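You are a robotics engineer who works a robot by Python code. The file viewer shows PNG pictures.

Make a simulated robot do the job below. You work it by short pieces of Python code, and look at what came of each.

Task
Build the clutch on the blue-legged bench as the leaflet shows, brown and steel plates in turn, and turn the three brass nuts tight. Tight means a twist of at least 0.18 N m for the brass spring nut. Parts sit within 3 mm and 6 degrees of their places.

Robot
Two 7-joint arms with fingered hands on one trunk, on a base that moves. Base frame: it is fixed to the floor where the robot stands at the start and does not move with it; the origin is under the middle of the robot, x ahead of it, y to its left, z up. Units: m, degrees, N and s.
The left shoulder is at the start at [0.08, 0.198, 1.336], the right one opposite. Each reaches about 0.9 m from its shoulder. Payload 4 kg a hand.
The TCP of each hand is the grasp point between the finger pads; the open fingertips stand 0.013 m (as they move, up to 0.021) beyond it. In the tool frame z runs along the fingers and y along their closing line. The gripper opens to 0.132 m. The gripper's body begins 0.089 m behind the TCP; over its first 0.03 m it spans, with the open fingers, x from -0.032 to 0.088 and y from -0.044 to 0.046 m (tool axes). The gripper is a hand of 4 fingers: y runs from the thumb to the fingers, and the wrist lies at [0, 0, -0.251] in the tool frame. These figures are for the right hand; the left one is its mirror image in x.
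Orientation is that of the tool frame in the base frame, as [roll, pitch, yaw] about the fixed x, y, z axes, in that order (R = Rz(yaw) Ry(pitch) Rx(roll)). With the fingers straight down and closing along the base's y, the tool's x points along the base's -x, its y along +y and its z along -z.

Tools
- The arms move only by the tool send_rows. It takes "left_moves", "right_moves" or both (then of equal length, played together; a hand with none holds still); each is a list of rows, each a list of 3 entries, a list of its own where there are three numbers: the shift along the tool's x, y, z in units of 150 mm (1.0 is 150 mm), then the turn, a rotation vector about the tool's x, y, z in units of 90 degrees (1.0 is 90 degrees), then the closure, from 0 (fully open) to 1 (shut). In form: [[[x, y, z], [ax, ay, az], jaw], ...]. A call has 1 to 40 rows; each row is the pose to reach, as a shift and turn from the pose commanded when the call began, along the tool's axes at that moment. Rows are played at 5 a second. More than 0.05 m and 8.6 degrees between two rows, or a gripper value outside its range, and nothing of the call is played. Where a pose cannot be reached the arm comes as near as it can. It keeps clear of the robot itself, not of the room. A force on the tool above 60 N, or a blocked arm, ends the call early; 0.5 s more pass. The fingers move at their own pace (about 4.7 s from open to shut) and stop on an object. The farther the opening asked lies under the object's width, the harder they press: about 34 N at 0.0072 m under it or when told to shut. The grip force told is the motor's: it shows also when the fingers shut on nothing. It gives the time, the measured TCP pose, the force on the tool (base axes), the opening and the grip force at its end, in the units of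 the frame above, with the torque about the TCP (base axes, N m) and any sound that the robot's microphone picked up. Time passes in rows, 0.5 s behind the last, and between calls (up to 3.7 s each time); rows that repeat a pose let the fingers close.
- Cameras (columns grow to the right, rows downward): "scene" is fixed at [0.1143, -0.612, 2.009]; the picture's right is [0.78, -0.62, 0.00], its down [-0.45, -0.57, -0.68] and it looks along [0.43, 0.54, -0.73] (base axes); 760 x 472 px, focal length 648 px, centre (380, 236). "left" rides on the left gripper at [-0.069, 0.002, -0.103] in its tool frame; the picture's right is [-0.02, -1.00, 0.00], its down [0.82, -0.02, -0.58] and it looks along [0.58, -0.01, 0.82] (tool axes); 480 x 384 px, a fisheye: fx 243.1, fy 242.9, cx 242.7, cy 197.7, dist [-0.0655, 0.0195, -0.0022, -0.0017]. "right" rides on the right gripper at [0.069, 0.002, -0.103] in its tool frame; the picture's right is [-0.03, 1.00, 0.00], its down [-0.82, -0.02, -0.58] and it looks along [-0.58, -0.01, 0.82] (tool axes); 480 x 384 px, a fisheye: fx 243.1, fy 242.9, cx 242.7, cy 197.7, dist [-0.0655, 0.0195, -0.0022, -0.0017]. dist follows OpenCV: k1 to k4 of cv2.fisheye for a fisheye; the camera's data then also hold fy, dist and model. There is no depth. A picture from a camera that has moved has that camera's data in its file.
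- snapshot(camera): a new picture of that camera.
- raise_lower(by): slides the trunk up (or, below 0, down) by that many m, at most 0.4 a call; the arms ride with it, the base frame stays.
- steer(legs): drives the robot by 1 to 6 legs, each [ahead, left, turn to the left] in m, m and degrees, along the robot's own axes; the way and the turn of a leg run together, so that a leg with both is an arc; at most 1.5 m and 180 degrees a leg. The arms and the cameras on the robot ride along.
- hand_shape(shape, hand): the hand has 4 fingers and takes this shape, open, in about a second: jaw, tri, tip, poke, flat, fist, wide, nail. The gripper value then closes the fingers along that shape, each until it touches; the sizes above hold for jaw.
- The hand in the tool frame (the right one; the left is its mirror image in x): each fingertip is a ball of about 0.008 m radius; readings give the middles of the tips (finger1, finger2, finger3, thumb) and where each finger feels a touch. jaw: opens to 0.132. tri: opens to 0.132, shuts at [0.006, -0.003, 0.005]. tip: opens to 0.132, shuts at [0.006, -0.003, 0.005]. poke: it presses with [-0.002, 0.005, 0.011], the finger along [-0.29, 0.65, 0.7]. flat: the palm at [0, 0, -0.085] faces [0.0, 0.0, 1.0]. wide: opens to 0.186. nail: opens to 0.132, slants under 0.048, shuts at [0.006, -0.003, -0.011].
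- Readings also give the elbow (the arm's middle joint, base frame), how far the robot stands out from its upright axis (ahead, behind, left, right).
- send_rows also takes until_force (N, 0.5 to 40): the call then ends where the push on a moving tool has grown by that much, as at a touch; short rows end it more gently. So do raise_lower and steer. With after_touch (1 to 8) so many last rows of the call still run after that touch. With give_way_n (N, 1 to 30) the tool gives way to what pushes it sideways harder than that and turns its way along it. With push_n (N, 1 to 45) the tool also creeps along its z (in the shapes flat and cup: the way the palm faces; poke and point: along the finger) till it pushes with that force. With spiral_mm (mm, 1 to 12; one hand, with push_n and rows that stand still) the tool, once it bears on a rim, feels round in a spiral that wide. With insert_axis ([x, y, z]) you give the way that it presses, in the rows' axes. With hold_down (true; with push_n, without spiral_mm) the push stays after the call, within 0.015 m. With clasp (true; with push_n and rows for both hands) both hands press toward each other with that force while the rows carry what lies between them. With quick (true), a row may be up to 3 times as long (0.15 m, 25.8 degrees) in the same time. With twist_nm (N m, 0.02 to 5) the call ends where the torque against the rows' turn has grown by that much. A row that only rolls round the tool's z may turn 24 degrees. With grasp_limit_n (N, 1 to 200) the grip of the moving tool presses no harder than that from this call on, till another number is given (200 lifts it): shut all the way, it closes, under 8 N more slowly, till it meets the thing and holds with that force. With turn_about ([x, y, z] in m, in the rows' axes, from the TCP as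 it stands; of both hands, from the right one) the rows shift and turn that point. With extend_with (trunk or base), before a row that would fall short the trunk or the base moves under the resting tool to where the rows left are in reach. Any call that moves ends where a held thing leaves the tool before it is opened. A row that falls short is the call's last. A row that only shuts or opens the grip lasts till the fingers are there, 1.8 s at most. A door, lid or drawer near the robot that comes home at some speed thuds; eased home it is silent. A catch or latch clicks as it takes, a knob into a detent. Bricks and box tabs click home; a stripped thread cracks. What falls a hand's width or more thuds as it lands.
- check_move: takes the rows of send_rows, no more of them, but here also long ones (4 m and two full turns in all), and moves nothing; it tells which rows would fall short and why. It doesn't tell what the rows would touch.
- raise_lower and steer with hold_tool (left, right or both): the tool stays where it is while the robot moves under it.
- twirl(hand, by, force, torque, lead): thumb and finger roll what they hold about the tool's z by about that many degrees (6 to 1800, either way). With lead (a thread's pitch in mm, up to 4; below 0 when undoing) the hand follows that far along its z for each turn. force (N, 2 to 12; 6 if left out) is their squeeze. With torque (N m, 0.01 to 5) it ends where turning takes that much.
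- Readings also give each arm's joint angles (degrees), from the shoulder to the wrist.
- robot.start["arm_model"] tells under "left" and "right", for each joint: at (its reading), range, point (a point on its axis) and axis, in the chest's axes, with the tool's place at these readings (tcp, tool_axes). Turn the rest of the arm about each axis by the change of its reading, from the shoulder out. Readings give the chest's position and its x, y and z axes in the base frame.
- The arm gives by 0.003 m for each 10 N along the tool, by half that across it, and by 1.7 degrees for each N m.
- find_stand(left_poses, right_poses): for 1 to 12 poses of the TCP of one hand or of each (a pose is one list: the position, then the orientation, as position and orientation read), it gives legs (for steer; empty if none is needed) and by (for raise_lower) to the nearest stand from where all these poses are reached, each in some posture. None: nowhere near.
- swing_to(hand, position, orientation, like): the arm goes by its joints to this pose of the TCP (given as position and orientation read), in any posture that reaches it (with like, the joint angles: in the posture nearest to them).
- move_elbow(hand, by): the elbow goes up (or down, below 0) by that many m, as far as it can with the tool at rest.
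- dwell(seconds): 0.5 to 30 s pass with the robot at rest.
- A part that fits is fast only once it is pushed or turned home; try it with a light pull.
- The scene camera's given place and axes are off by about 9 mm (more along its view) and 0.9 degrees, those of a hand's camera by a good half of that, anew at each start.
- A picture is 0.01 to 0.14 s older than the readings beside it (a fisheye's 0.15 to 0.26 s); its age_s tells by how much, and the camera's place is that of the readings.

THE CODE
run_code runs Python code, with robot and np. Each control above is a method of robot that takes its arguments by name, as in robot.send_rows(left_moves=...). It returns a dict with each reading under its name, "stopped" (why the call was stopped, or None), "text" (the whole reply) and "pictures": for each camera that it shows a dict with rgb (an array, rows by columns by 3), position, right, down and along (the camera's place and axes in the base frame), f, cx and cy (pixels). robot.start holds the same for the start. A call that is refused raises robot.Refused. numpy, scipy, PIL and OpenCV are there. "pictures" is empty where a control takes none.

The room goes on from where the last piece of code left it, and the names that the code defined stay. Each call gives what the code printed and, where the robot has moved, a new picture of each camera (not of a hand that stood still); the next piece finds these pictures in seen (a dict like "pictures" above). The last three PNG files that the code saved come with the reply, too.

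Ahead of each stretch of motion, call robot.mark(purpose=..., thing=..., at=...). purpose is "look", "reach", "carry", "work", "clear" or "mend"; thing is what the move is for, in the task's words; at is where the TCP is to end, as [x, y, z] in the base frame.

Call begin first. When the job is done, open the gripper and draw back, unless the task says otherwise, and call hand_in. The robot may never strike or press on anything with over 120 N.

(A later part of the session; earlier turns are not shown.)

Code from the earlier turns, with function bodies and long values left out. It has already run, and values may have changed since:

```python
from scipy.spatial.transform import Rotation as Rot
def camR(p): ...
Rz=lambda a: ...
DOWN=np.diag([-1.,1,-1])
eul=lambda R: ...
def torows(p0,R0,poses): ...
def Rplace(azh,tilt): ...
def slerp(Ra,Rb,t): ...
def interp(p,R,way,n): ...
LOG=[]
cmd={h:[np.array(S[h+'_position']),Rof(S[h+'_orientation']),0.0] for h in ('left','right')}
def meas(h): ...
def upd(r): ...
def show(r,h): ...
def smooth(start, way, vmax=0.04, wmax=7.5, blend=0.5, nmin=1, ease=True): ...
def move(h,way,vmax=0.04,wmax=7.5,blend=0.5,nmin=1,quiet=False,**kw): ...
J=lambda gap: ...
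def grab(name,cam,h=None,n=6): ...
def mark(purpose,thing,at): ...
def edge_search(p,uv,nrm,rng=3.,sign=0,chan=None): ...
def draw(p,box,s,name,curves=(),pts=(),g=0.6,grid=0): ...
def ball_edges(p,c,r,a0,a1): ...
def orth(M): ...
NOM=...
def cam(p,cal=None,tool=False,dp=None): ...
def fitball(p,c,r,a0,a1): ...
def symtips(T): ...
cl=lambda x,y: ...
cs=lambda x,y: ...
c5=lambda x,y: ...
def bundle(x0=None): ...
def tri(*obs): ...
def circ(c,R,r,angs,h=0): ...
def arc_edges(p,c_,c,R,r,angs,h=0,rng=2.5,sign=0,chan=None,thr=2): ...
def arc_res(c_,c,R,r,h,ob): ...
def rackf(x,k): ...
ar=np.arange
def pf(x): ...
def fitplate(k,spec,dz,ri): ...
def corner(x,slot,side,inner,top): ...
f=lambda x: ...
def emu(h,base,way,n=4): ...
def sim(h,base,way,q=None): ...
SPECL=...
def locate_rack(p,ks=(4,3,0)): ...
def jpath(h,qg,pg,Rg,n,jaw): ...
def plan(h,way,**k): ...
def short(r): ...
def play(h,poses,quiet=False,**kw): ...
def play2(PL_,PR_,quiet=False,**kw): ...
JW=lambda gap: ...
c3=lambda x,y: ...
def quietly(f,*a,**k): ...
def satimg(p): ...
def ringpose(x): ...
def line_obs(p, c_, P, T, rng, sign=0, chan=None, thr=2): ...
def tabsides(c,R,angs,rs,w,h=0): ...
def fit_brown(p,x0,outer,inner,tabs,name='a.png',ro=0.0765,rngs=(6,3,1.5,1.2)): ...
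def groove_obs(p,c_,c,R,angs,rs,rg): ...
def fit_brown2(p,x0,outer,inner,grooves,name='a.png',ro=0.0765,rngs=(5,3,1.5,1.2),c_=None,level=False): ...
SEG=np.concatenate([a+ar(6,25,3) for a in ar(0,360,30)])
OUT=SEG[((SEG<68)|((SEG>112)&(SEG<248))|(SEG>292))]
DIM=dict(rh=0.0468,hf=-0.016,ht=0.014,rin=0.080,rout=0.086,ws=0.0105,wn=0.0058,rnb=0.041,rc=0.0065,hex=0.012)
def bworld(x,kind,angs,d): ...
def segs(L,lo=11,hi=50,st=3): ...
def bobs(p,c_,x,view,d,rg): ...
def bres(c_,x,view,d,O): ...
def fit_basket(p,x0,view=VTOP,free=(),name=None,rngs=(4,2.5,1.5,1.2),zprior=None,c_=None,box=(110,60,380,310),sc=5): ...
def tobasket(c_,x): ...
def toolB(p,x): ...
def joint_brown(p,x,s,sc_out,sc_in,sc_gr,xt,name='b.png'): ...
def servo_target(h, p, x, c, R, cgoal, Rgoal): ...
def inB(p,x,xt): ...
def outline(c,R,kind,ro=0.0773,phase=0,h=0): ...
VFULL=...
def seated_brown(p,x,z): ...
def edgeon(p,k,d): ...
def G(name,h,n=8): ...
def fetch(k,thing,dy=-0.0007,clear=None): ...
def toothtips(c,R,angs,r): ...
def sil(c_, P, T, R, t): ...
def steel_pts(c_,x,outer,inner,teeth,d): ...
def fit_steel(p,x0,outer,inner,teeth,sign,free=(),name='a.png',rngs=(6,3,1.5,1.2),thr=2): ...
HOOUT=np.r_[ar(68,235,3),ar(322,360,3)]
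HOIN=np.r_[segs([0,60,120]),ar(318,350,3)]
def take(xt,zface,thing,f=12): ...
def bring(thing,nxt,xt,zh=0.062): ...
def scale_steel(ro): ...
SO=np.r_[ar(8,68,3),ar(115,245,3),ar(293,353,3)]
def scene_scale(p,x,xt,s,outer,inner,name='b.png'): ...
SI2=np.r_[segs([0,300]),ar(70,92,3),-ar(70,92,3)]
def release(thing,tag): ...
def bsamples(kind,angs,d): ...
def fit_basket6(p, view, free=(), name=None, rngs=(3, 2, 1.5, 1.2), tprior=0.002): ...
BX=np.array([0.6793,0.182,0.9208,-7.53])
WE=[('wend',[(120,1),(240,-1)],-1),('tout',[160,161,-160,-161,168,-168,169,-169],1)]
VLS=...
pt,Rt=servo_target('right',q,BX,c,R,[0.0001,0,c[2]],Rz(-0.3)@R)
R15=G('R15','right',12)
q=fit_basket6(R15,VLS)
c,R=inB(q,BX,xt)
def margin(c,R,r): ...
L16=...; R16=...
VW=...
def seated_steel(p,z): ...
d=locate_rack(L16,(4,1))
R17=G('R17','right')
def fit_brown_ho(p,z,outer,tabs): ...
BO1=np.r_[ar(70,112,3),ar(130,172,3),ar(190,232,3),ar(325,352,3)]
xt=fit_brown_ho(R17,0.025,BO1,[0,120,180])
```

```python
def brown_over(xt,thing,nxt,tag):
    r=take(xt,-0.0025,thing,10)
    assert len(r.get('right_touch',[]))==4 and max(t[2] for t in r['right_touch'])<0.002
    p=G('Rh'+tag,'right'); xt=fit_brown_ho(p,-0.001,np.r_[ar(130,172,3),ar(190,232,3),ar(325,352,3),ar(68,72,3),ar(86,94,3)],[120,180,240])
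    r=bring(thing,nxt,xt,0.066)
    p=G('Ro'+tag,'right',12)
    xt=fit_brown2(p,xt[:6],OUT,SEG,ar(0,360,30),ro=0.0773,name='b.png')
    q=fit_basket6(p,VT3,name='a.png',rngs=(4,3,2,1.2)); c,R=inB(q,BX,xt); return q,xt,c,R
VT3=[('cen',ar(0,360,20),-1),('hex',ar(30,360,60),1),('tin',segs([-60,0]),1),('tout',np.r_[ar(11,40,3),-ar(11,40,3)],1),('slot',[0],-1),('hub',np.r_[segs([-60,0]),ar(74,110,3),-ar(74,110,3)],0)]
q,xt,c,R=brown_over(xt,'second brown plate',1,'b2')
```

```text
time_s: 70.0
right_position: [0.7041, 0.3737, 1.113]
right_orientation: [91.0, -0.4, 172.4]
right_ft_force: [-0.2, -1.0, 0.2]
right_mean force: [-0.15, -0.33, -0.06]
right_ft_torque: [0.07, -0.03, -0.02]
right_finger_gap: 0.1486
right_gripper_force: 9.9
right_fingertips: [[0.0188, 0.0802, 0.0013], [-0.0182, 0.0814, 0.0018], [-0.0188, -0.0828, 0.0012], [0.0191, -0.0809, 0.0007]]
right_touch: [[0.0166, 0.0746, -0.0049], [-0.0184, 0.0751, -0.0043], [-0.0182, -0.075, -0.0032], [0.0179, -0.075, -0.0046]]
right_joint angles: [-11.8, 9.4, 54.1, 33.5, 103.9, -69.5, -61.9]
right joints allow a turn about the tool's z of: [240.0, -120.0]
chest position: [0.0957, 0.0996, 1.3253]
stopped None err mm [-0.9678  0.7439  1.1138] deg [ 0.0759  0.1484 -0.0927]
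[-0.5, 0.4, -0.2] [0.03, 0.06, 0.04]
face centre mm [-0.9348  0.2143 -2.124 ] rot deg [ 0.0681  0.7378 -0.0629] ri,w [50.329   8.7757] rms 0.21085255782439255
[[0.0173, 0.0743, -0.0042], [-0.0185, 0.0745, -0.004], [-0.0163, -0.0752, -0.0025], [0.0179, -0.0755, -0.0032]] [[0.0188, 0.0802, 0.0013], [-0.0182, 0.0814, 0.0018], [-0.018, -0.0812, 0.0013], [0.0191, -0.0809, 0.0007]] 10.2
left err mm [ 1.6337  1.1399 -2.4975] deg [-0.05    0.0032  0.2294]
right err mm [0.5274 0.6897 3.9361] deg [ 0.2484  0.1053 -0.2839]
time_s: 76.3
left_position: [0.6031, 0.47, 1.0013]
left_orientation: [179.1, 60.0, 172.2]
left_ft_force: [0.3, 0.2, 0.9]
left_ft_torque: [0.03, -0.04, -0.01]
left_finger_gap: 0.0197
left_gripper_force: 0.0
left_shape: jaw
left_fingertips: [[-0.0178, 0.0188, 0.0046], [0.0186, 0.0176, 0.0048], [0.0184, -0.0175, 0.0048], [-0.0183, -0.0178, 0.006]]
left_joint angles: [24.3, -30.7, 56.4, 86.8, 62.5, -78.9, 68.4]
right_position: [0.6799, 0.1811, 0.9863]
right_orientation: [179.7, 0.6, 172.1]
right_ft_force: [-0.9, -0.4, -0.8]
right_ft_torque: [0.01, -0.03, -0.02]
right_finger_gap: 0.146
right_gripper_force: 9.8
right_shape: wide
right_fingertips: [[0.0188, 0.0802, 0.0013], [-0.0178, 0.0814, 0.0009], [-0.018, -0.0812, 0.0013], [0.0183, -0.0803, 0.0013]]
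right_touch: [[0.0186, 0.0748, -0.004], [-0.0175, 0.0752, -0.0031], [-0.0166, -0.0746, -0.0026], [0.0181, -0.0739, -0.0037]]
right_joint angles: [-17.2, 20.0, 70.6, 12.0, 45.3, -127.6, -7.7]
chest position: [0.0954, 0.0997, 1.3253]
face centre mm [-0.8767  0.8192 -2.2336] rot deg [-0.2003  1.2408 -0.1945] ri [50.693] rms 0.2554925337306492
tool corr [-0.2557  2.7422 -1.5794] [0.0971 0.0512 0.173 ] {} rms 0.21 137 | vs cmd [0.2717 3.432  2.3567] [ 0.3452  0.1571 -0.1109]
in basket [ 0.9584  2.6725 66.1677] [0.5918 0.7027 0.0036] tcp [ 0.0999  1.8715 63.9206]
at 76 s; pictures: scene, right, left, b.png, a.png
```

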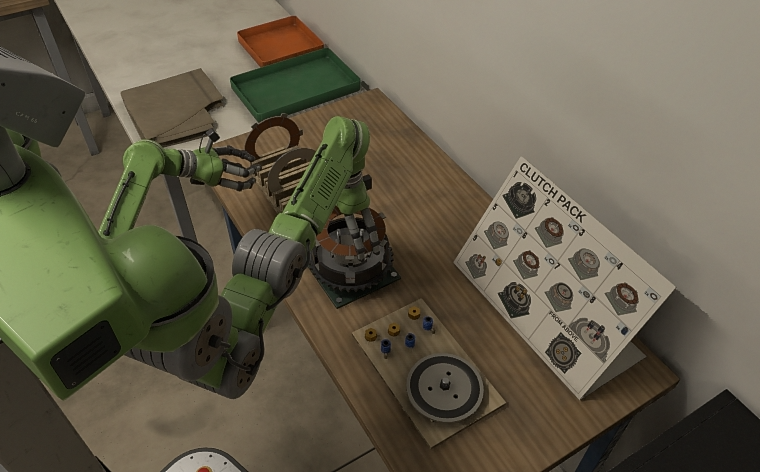

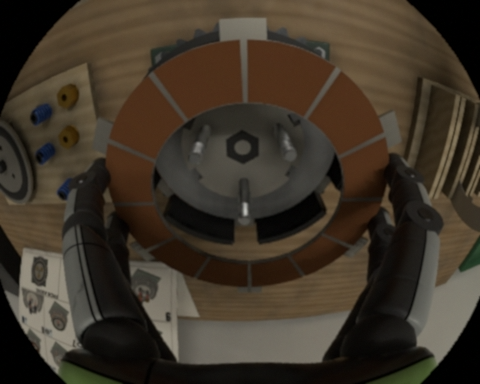

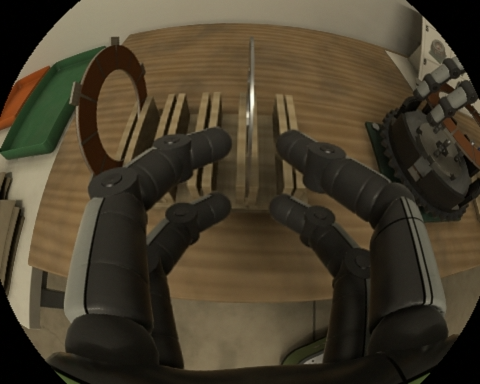

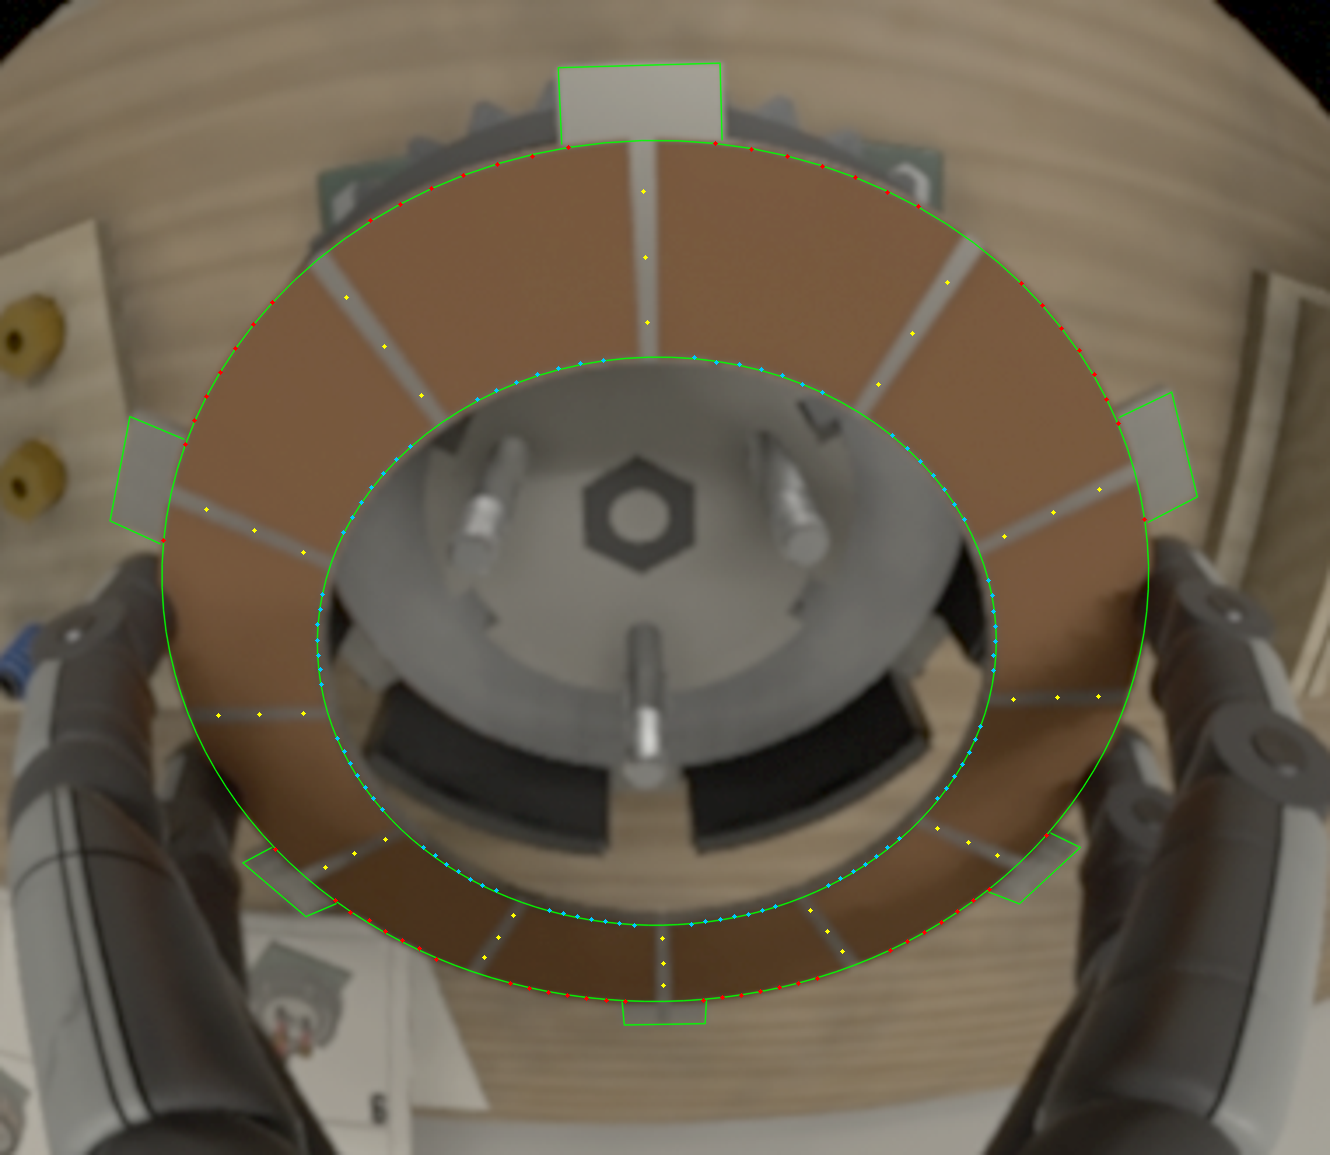

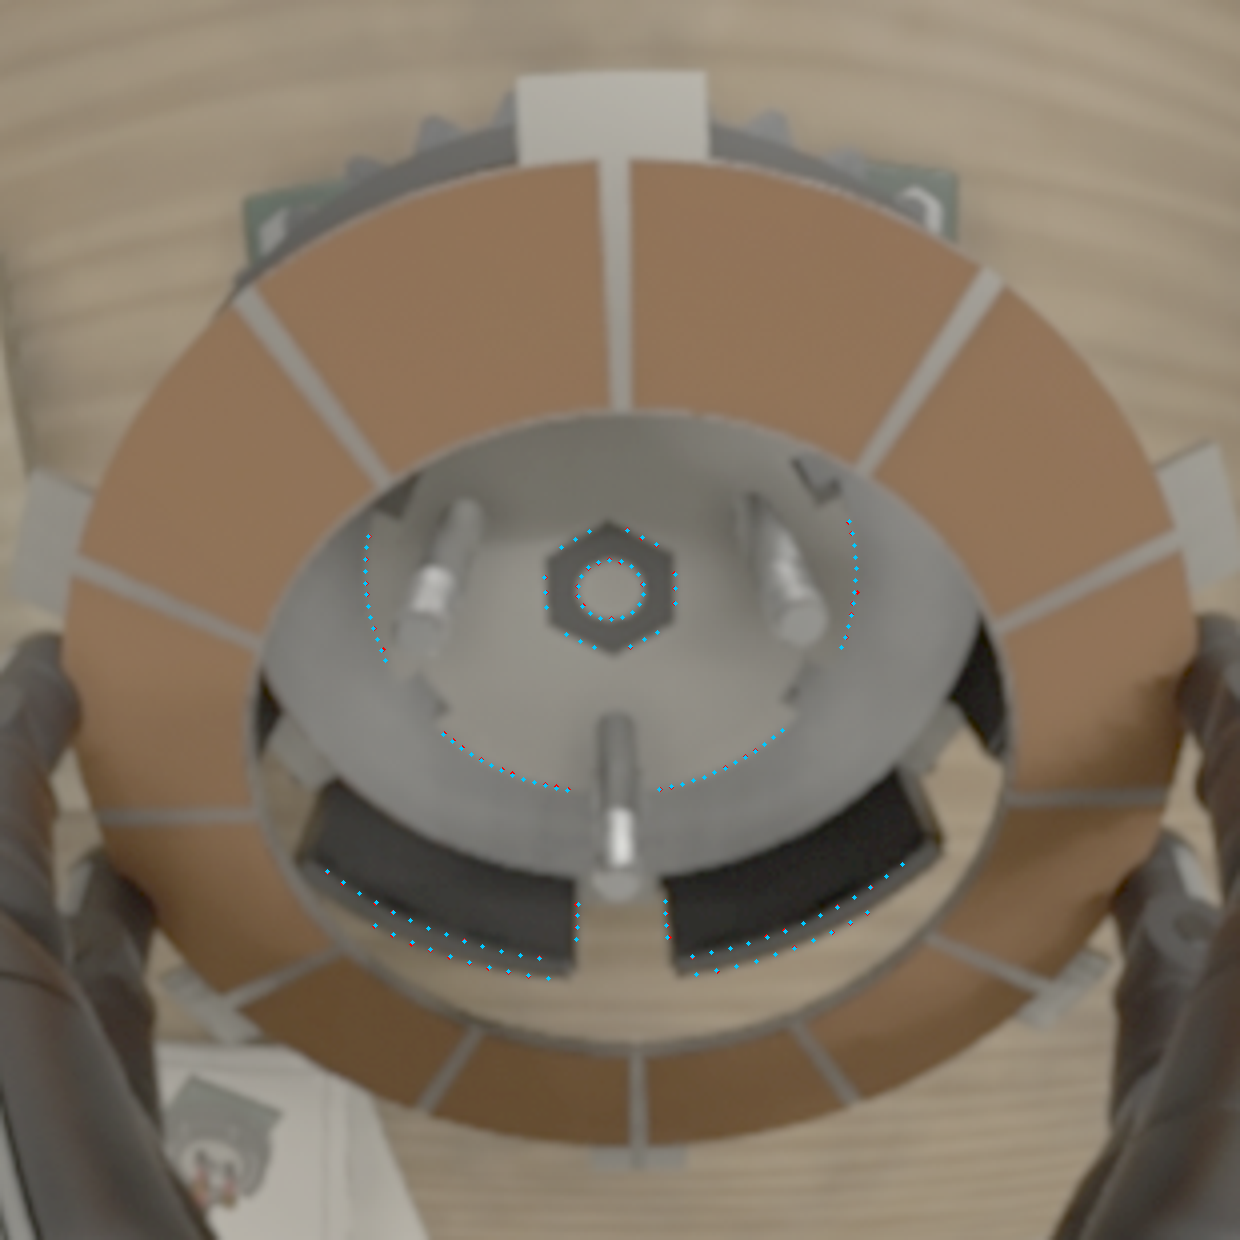

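```python
EMEAN=np.array([-0.0002,0.0012,0.0010])
VLB=[('hub',np.r_[segs([-60,0]),ar(74,110,3),-ar(74,110,3)],0),('cen',ar(0,360,20),-1),('hex',ar(30,360,60),1),('tout',np.r_[ar(129,138,2),-ar(129,138,2)],1),('slot',[0],-1)]+WE
def lower(q,xt,c,R,thing,ztcp=0.0272):
    zf=ztcp-xt[2]
    pt,Rt=servo_target('right',q,BX,c,R,[0,0,zf],DOWN)
    pt=pt+0.5*((q['tp']-q['cmd'][0])-EMEAN)
    mark('carry',thing,pt)
    return move('right',[(pt,Rt,1.0)],vmax=0.01,blend=0.4,until_force=5,quiet=True)
def meas_brown(xt):
    p=G('tmp','right',12); xt=fit_brown2(p,xt[:6],OUT,SEG,ar(0,360,30),ro=0.0773,name=None)
    q=fit_basket6(p,VLB,name='a.png',rngs=(3,2,1.5,1.2)); c,R=inB(q,BX,xt); print('margin',margin(c,R,0.083)); return q,xt,c,R
r=lower(q,xt,c,R,'second brown plate')
q,xt,c,R=meas_brown(xt)
```

```text
face centre mm [-0.9192  0.7667 -2.6768] rot deg [-0.0319 -0.6003 -0.1527] ri [50.731] rms 0.33582893286188314
tool corr [-1.5326  0.6363 -0.302 ] [-0.0549  0.008   0.0873] {} rms 0.28 112 | vs cmd [ 0.3292  0.3842 -0.2208] [ 0.0845  0.1329 -0.106 ]
in basket [ 0.7081 -2.1235 27.9887] [-0.4291 -1.8986 -0.0312] tcp [-0.1528 -2.9088 25.298 ]
margin 0.0022836000666147413
at 78 s; pictures: scene, right, a.png
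```

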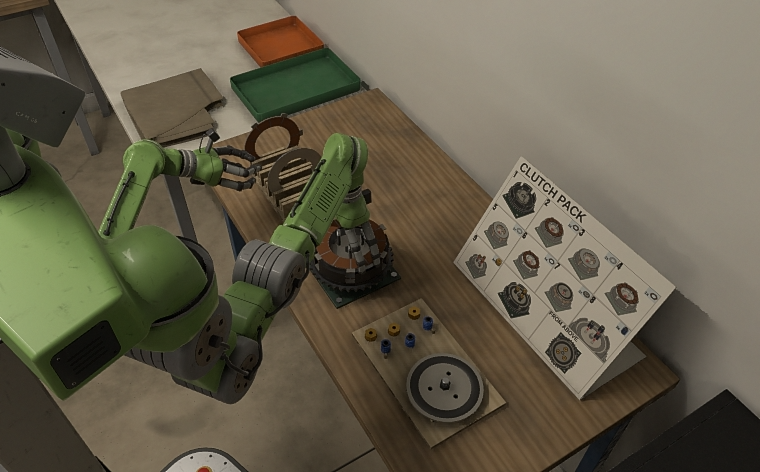

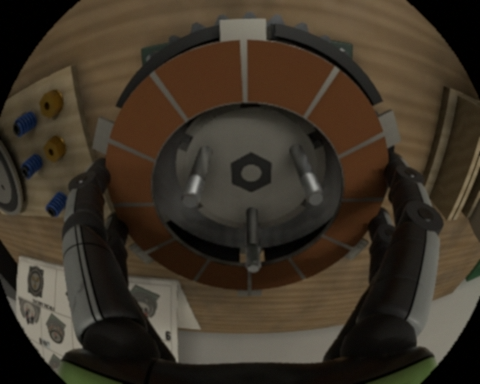

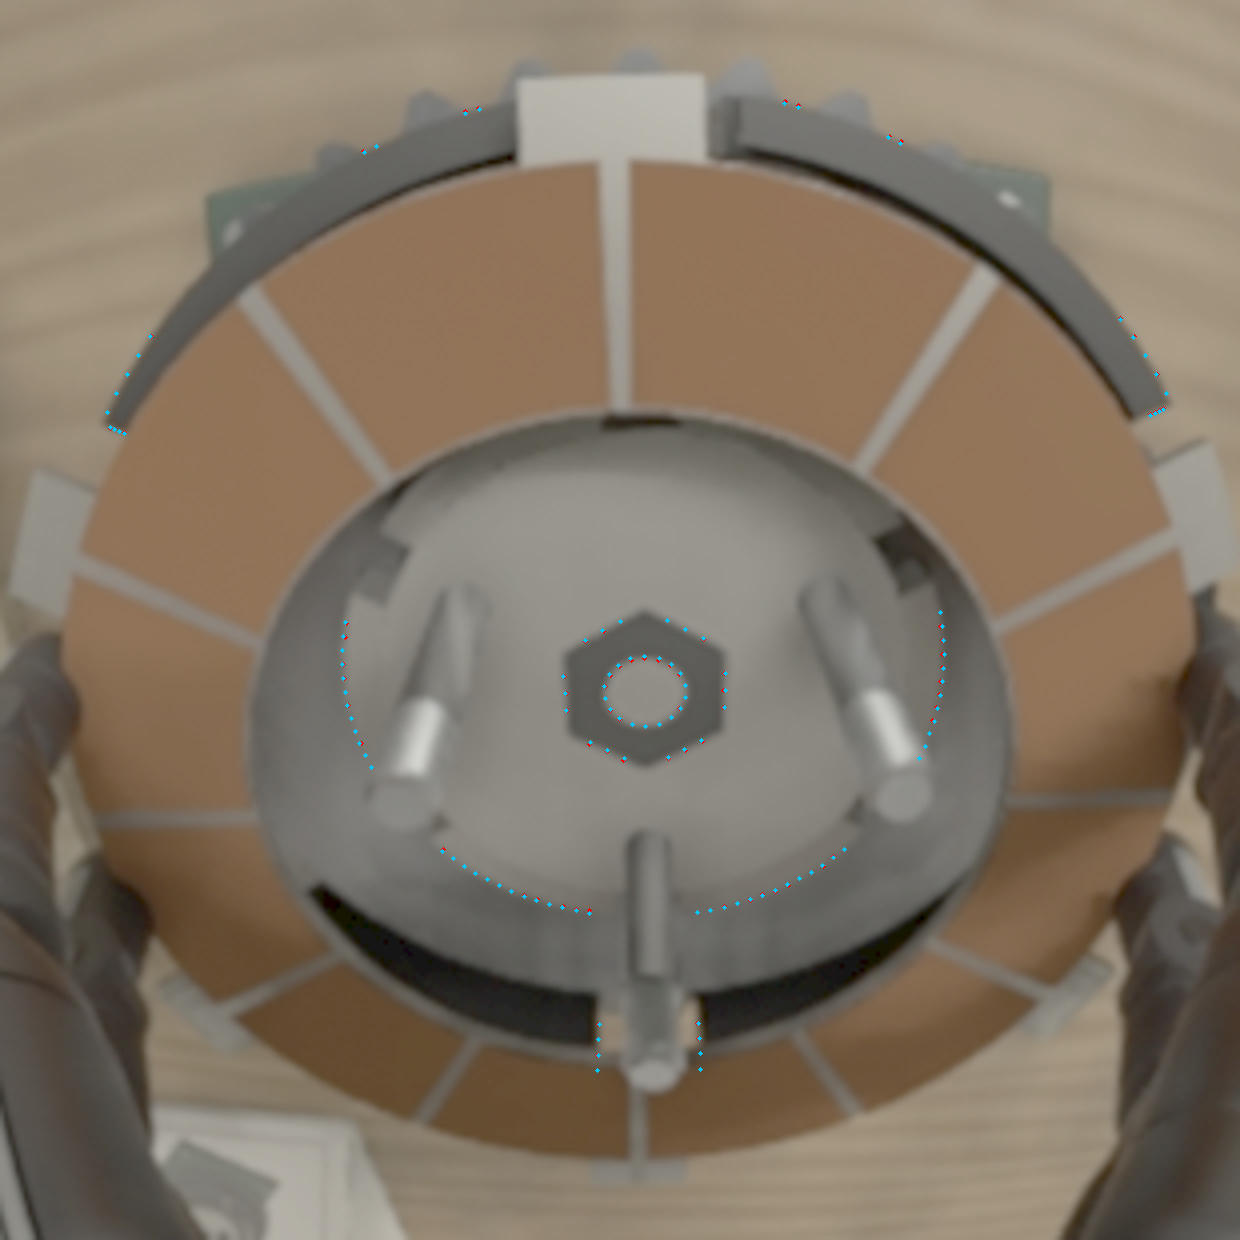

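```python
print([l for l in LOG[-1].split('\n') if l.startswith(('right_ft','right_touch','right_fingert'))])
def trim(q,c,R,z=None,level=0.5):
    rv=Rot.from_matrix(R@DOWN).as_rotvec(); Rg=Rot.from_rotvec([rv[0]*(1-level),rv[1]*(1-level),0]).as_matrix()@DOWN
    pt,Rt=servo_target('right',q,BX,c,R,[0,0,c[2] if z is None else z],Rg); print('trim',(pt-cmd['right'][0])*1e3)
    return play('right',[(pt,Rt,1.0)],quiet=True)
r=trim(q,c,R,c[2]+0.001)
q,xt,c,R=meas_brown(xt)
if margin(c,R,0.083)<0.001:
    R18,L18,s18=release('second brown plate','18')
```

```text
['right_ft_force: [0.2, 0.0, 0.1]', 'right_ft_torque: [0.02, -0.03, -0.01]', 'right_fingertips: [[0.0188, 0.0802, 0.0013], [-0.0174, 0.0827, -0.0003], [-0.018, -0.0812, 0.0013], [0.0183, -0.0803, 0.0013]]', 'right_touch: [[0.0182, 0.0751, -0.0048], [-0.0176, 0.0751, -0.0047], [-0.0177, -0.0755, -0.0037], [0.0179, -0.0748, -0.0038]]']
trim [-0.4726  2.2139  1.0074]
face centre mm [-0.8753  0.7721 -2.7583] rot deg [-0.0492 -0.5923 -0.1561] ri [50.6956] rms 0.33292323486691994
tool corr [0.9753 1.195  0.7088] [-0.0208 -0.3227  0.0686] {} rms 0.29 114 | vs cmd [0.1097 0.029  1.0827] [-0.1828 -0.1067 -0.1564]
in basket [-0.2343 -0.3648 30.3699] [-0.4317 -1.2135 -0.0454] tcp [-1.0824 -1.1568 27.6088]
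margin 0.0004993212718048201
time_s: 80.4
right_position: [0.6772, 0.1795, 0.948]
right_orientation: [-179.5, 0.3, 172.2]
right_ft_force: [-0.1, 0.4, 0.4]
right_mean force: [0.04, 0.1, -0.17]
right_ft_torque: [0.02, 0.0, -0.01]
right_finger_gap: 0.1647
right_gripper_force: 0.0
right_fingertips: [[0.0178, 0.0914, -0.0063], [-0.018, 0.0898, -0.006], [-0.0173, -0.0894, -0.0063], [0.0191, -0.0916, -0.0059]]
right_joint angles: [-17.4, 18.7, 66.6, 13.9, 42.0, -122.9, -10.4]
right joints allow a turn about the tool's z of: [180.0, -180.0]
chest position: [0.0954, 0.0998, 1.3253]
stopped None err mm [-0.7656 -1.466   0.6739] deg [-0.1625  0.2162 -0.2245]
at 80 s; pictures: scene, right, a.png, b.png, c.png
```

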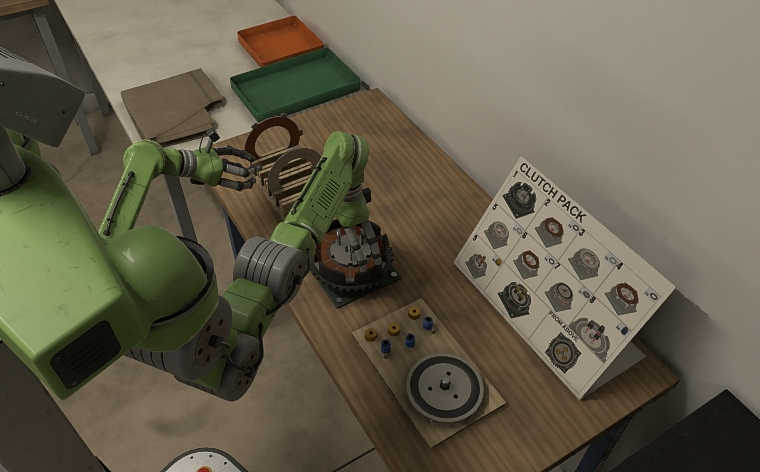

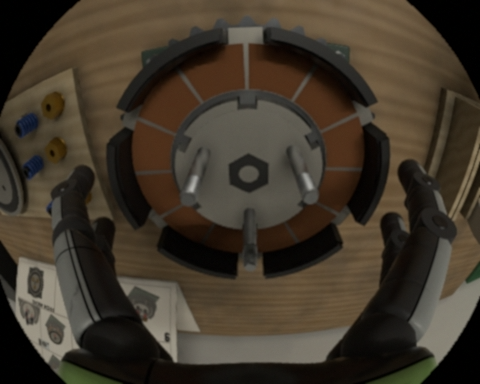

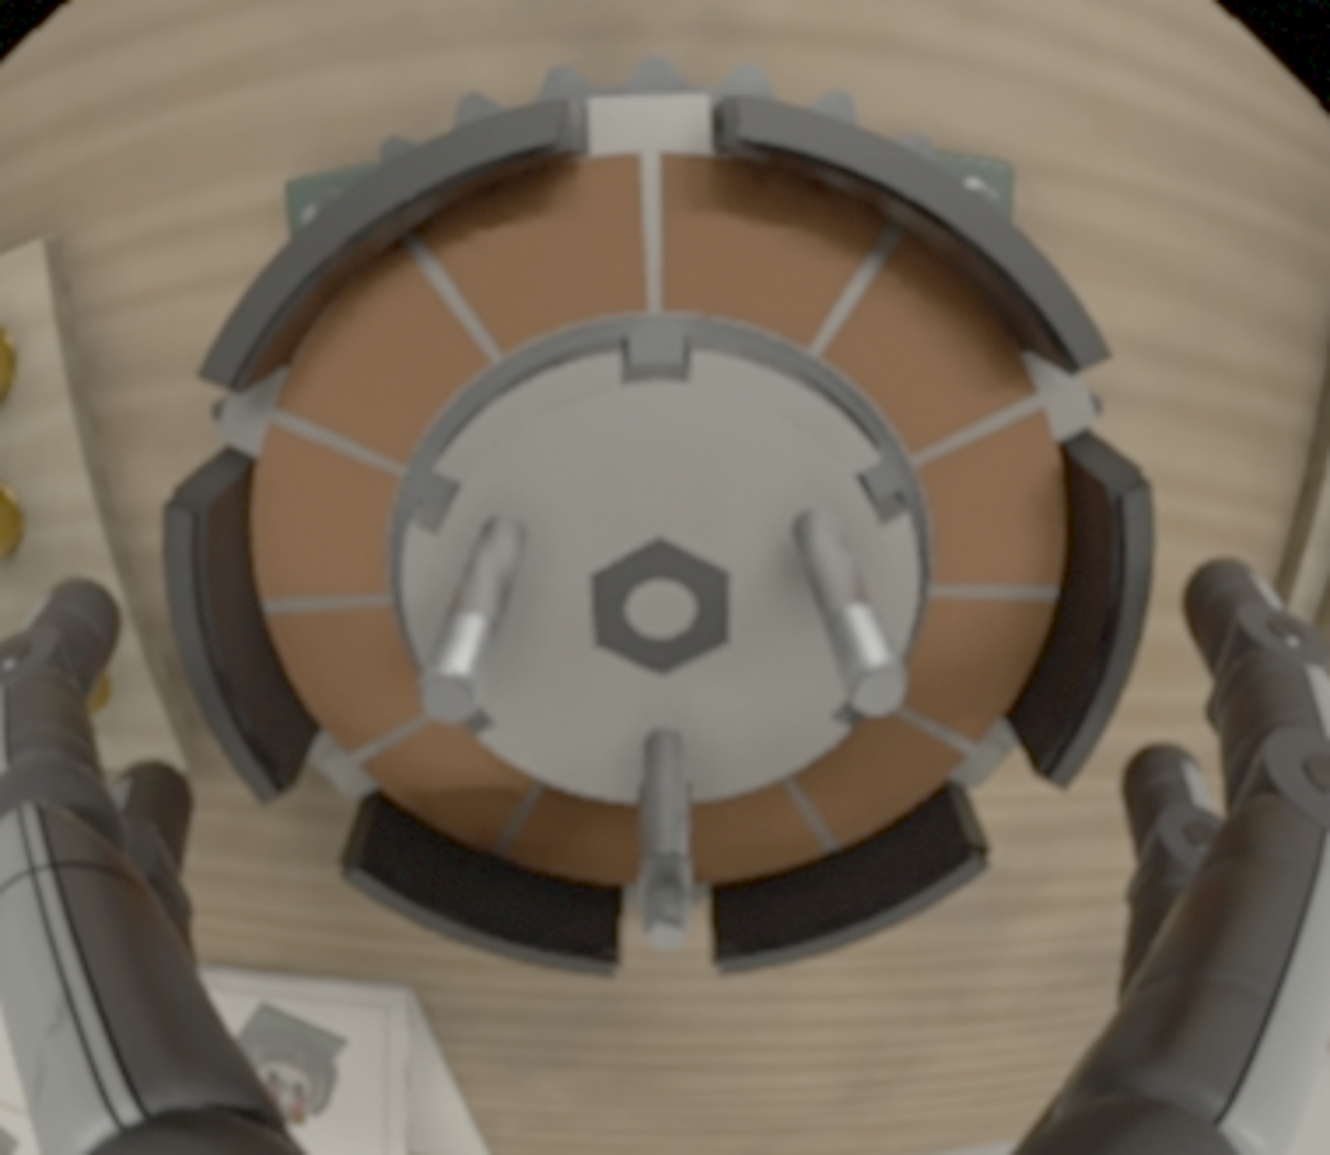

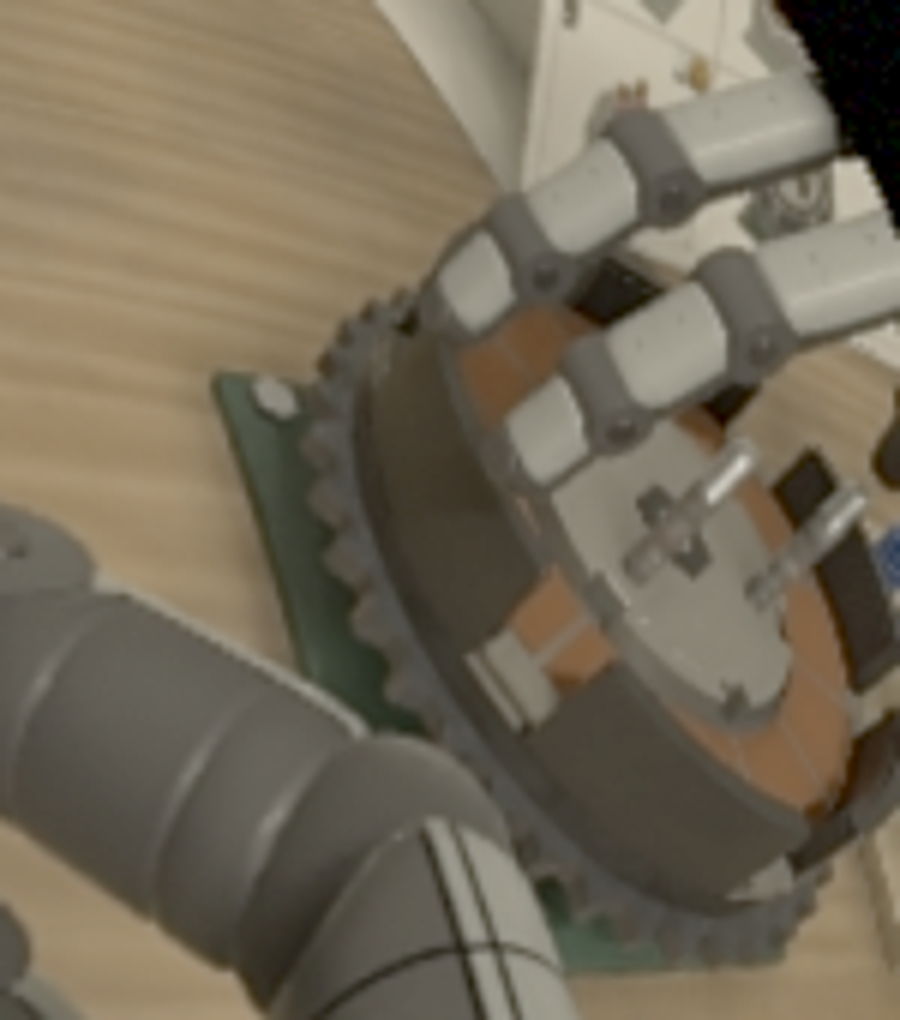

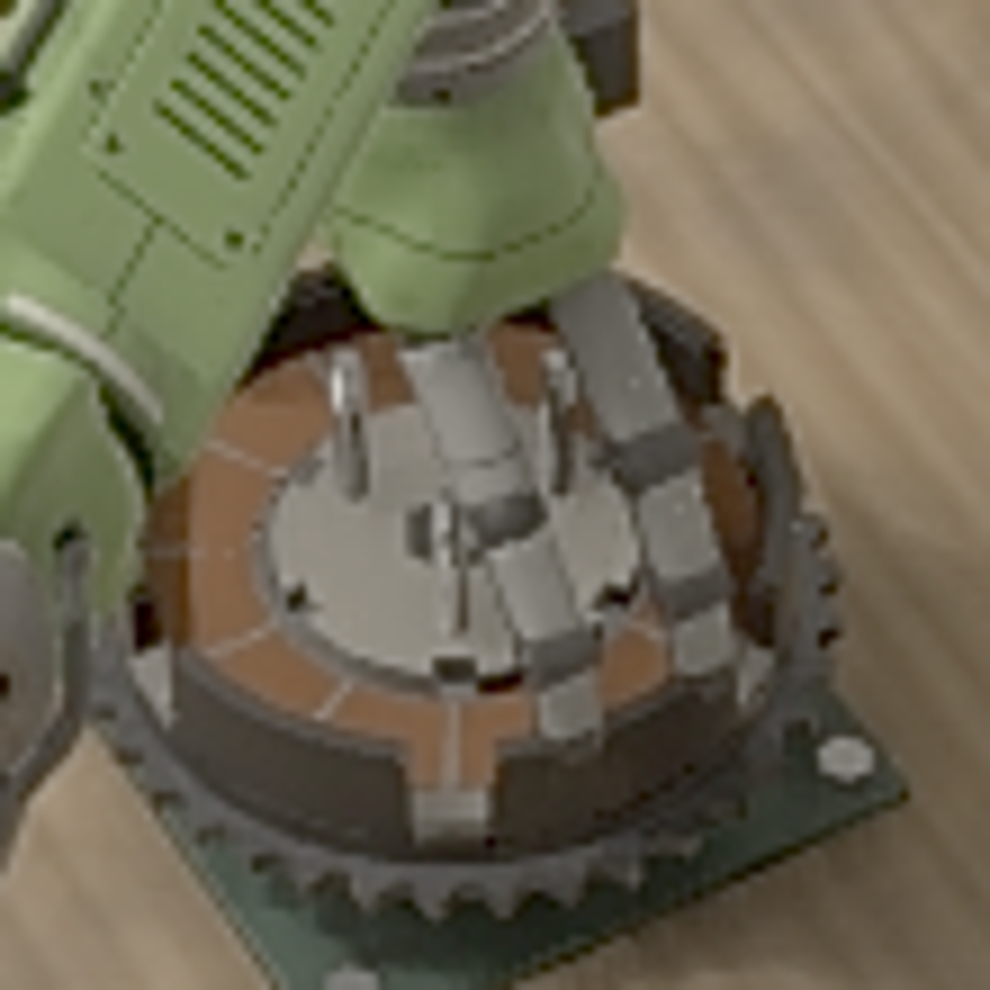

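```python
q=fit_basket6(R18,VFULL+WE); _=seated_brown(q,BX,-0.006)
d=locate_rack(L18,(4,)); print('true-cmd',(L18['tp']+d[:3]-cmd['left'][0])*1e3)
r=fetch(1,'second steel plate',clear=0.12)
R19=G('R19','right'); L19=G('L19','left')
xt=fit_steel(R19,[0.001,-0.003,0.027,0,0,0.01],HOOUT,HOIN,[0,60,120,180],1)
```

```text
tool corr [ 0.5144  1.168  -0.0611] [ 0.1686 -0.1553  0.1005] {} rms 0.21 268 | vs cmd [-0.2512 -0.298   0.6128] [ 0.0062  0.0611 -0.1239]
face centre mm [-0.909   1.9584 32.2807] rot deg [-1.1155 -1.0697 -0.3628] ri [50.8685] rms 0.5208543217124111
in basket [-0.2401  0.2508 -5.1442] [ 0.7965 -1.5045  0.198 ] tcp [-1.3973 -1.5283 27.1389]
offset mm [-0.5145 -2.5396  1.4104] deg [-0.0028  0.0007 -0.0213] 0.20964606500821922
true-cmd [ 1.2192 -1.3997 -1.087 ]
left err mm [-0.7448 -0.5856 -0.3487] deg [-0.0005 -0.0037  0.116 ]
right err mm [ 0.4029 -0.1197  0.5   ] deg [-0.1733  0.2236  0.0503]
left grip 25.4 [[-0.0181, 0.0018, 0.0052], [0.0185, 0.0017, 0.0052], [0.0177, -0.0002, 0.0037], [-0.0183, 0.0, 0.0049]] [1.0, 1.1, 0.0]
time_s: 86.9
left_position: [0.6466, 0.378, 1.1462]
left_orientation: [179.1, 59.8, 172.1]
left_ft_force: [-0.3, -0.3, -1.9]
left_ft_torque: [-0.03, 0.12, 0.03]
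left_finger_gap: 0.0001
left_gripper_force: 25.5
left_fingertips: [[-0.0179, 0.007, 0.0047], [0.0179, 0.0064, 0.0049], [0.0177, -0.0047, 0.0036], [-0.0175, -0.0041, 0.0053]]
left_touch: [[-0.0189, 0.0028, 0.0049], [0.0182, 0.0021, 0.0052], [0.0197, -0.0002, 0.0038], [-0.0178, 0.0012, 0.0051]]
left_joint angles: [5.6, -28.8, 76.5, 85.6, 48.7, -91.5, 98.6]
left joints allow a turn about the tool's z of: [280.0, -80.0]
chest position: [0.0958, 0.0994, 1.3253]
stopped None err mm [-1.1852  0.6001 -2.0487] deg [-0.0223  0.2013  0.1295]
face centre mm [ 2.2498 -4.0666 28.6729] rot deg [1.1722 0.0246 1.1533] {} rms 0.13 152
at 87 s; pictures: scene, right, left, b.png, a.png
```

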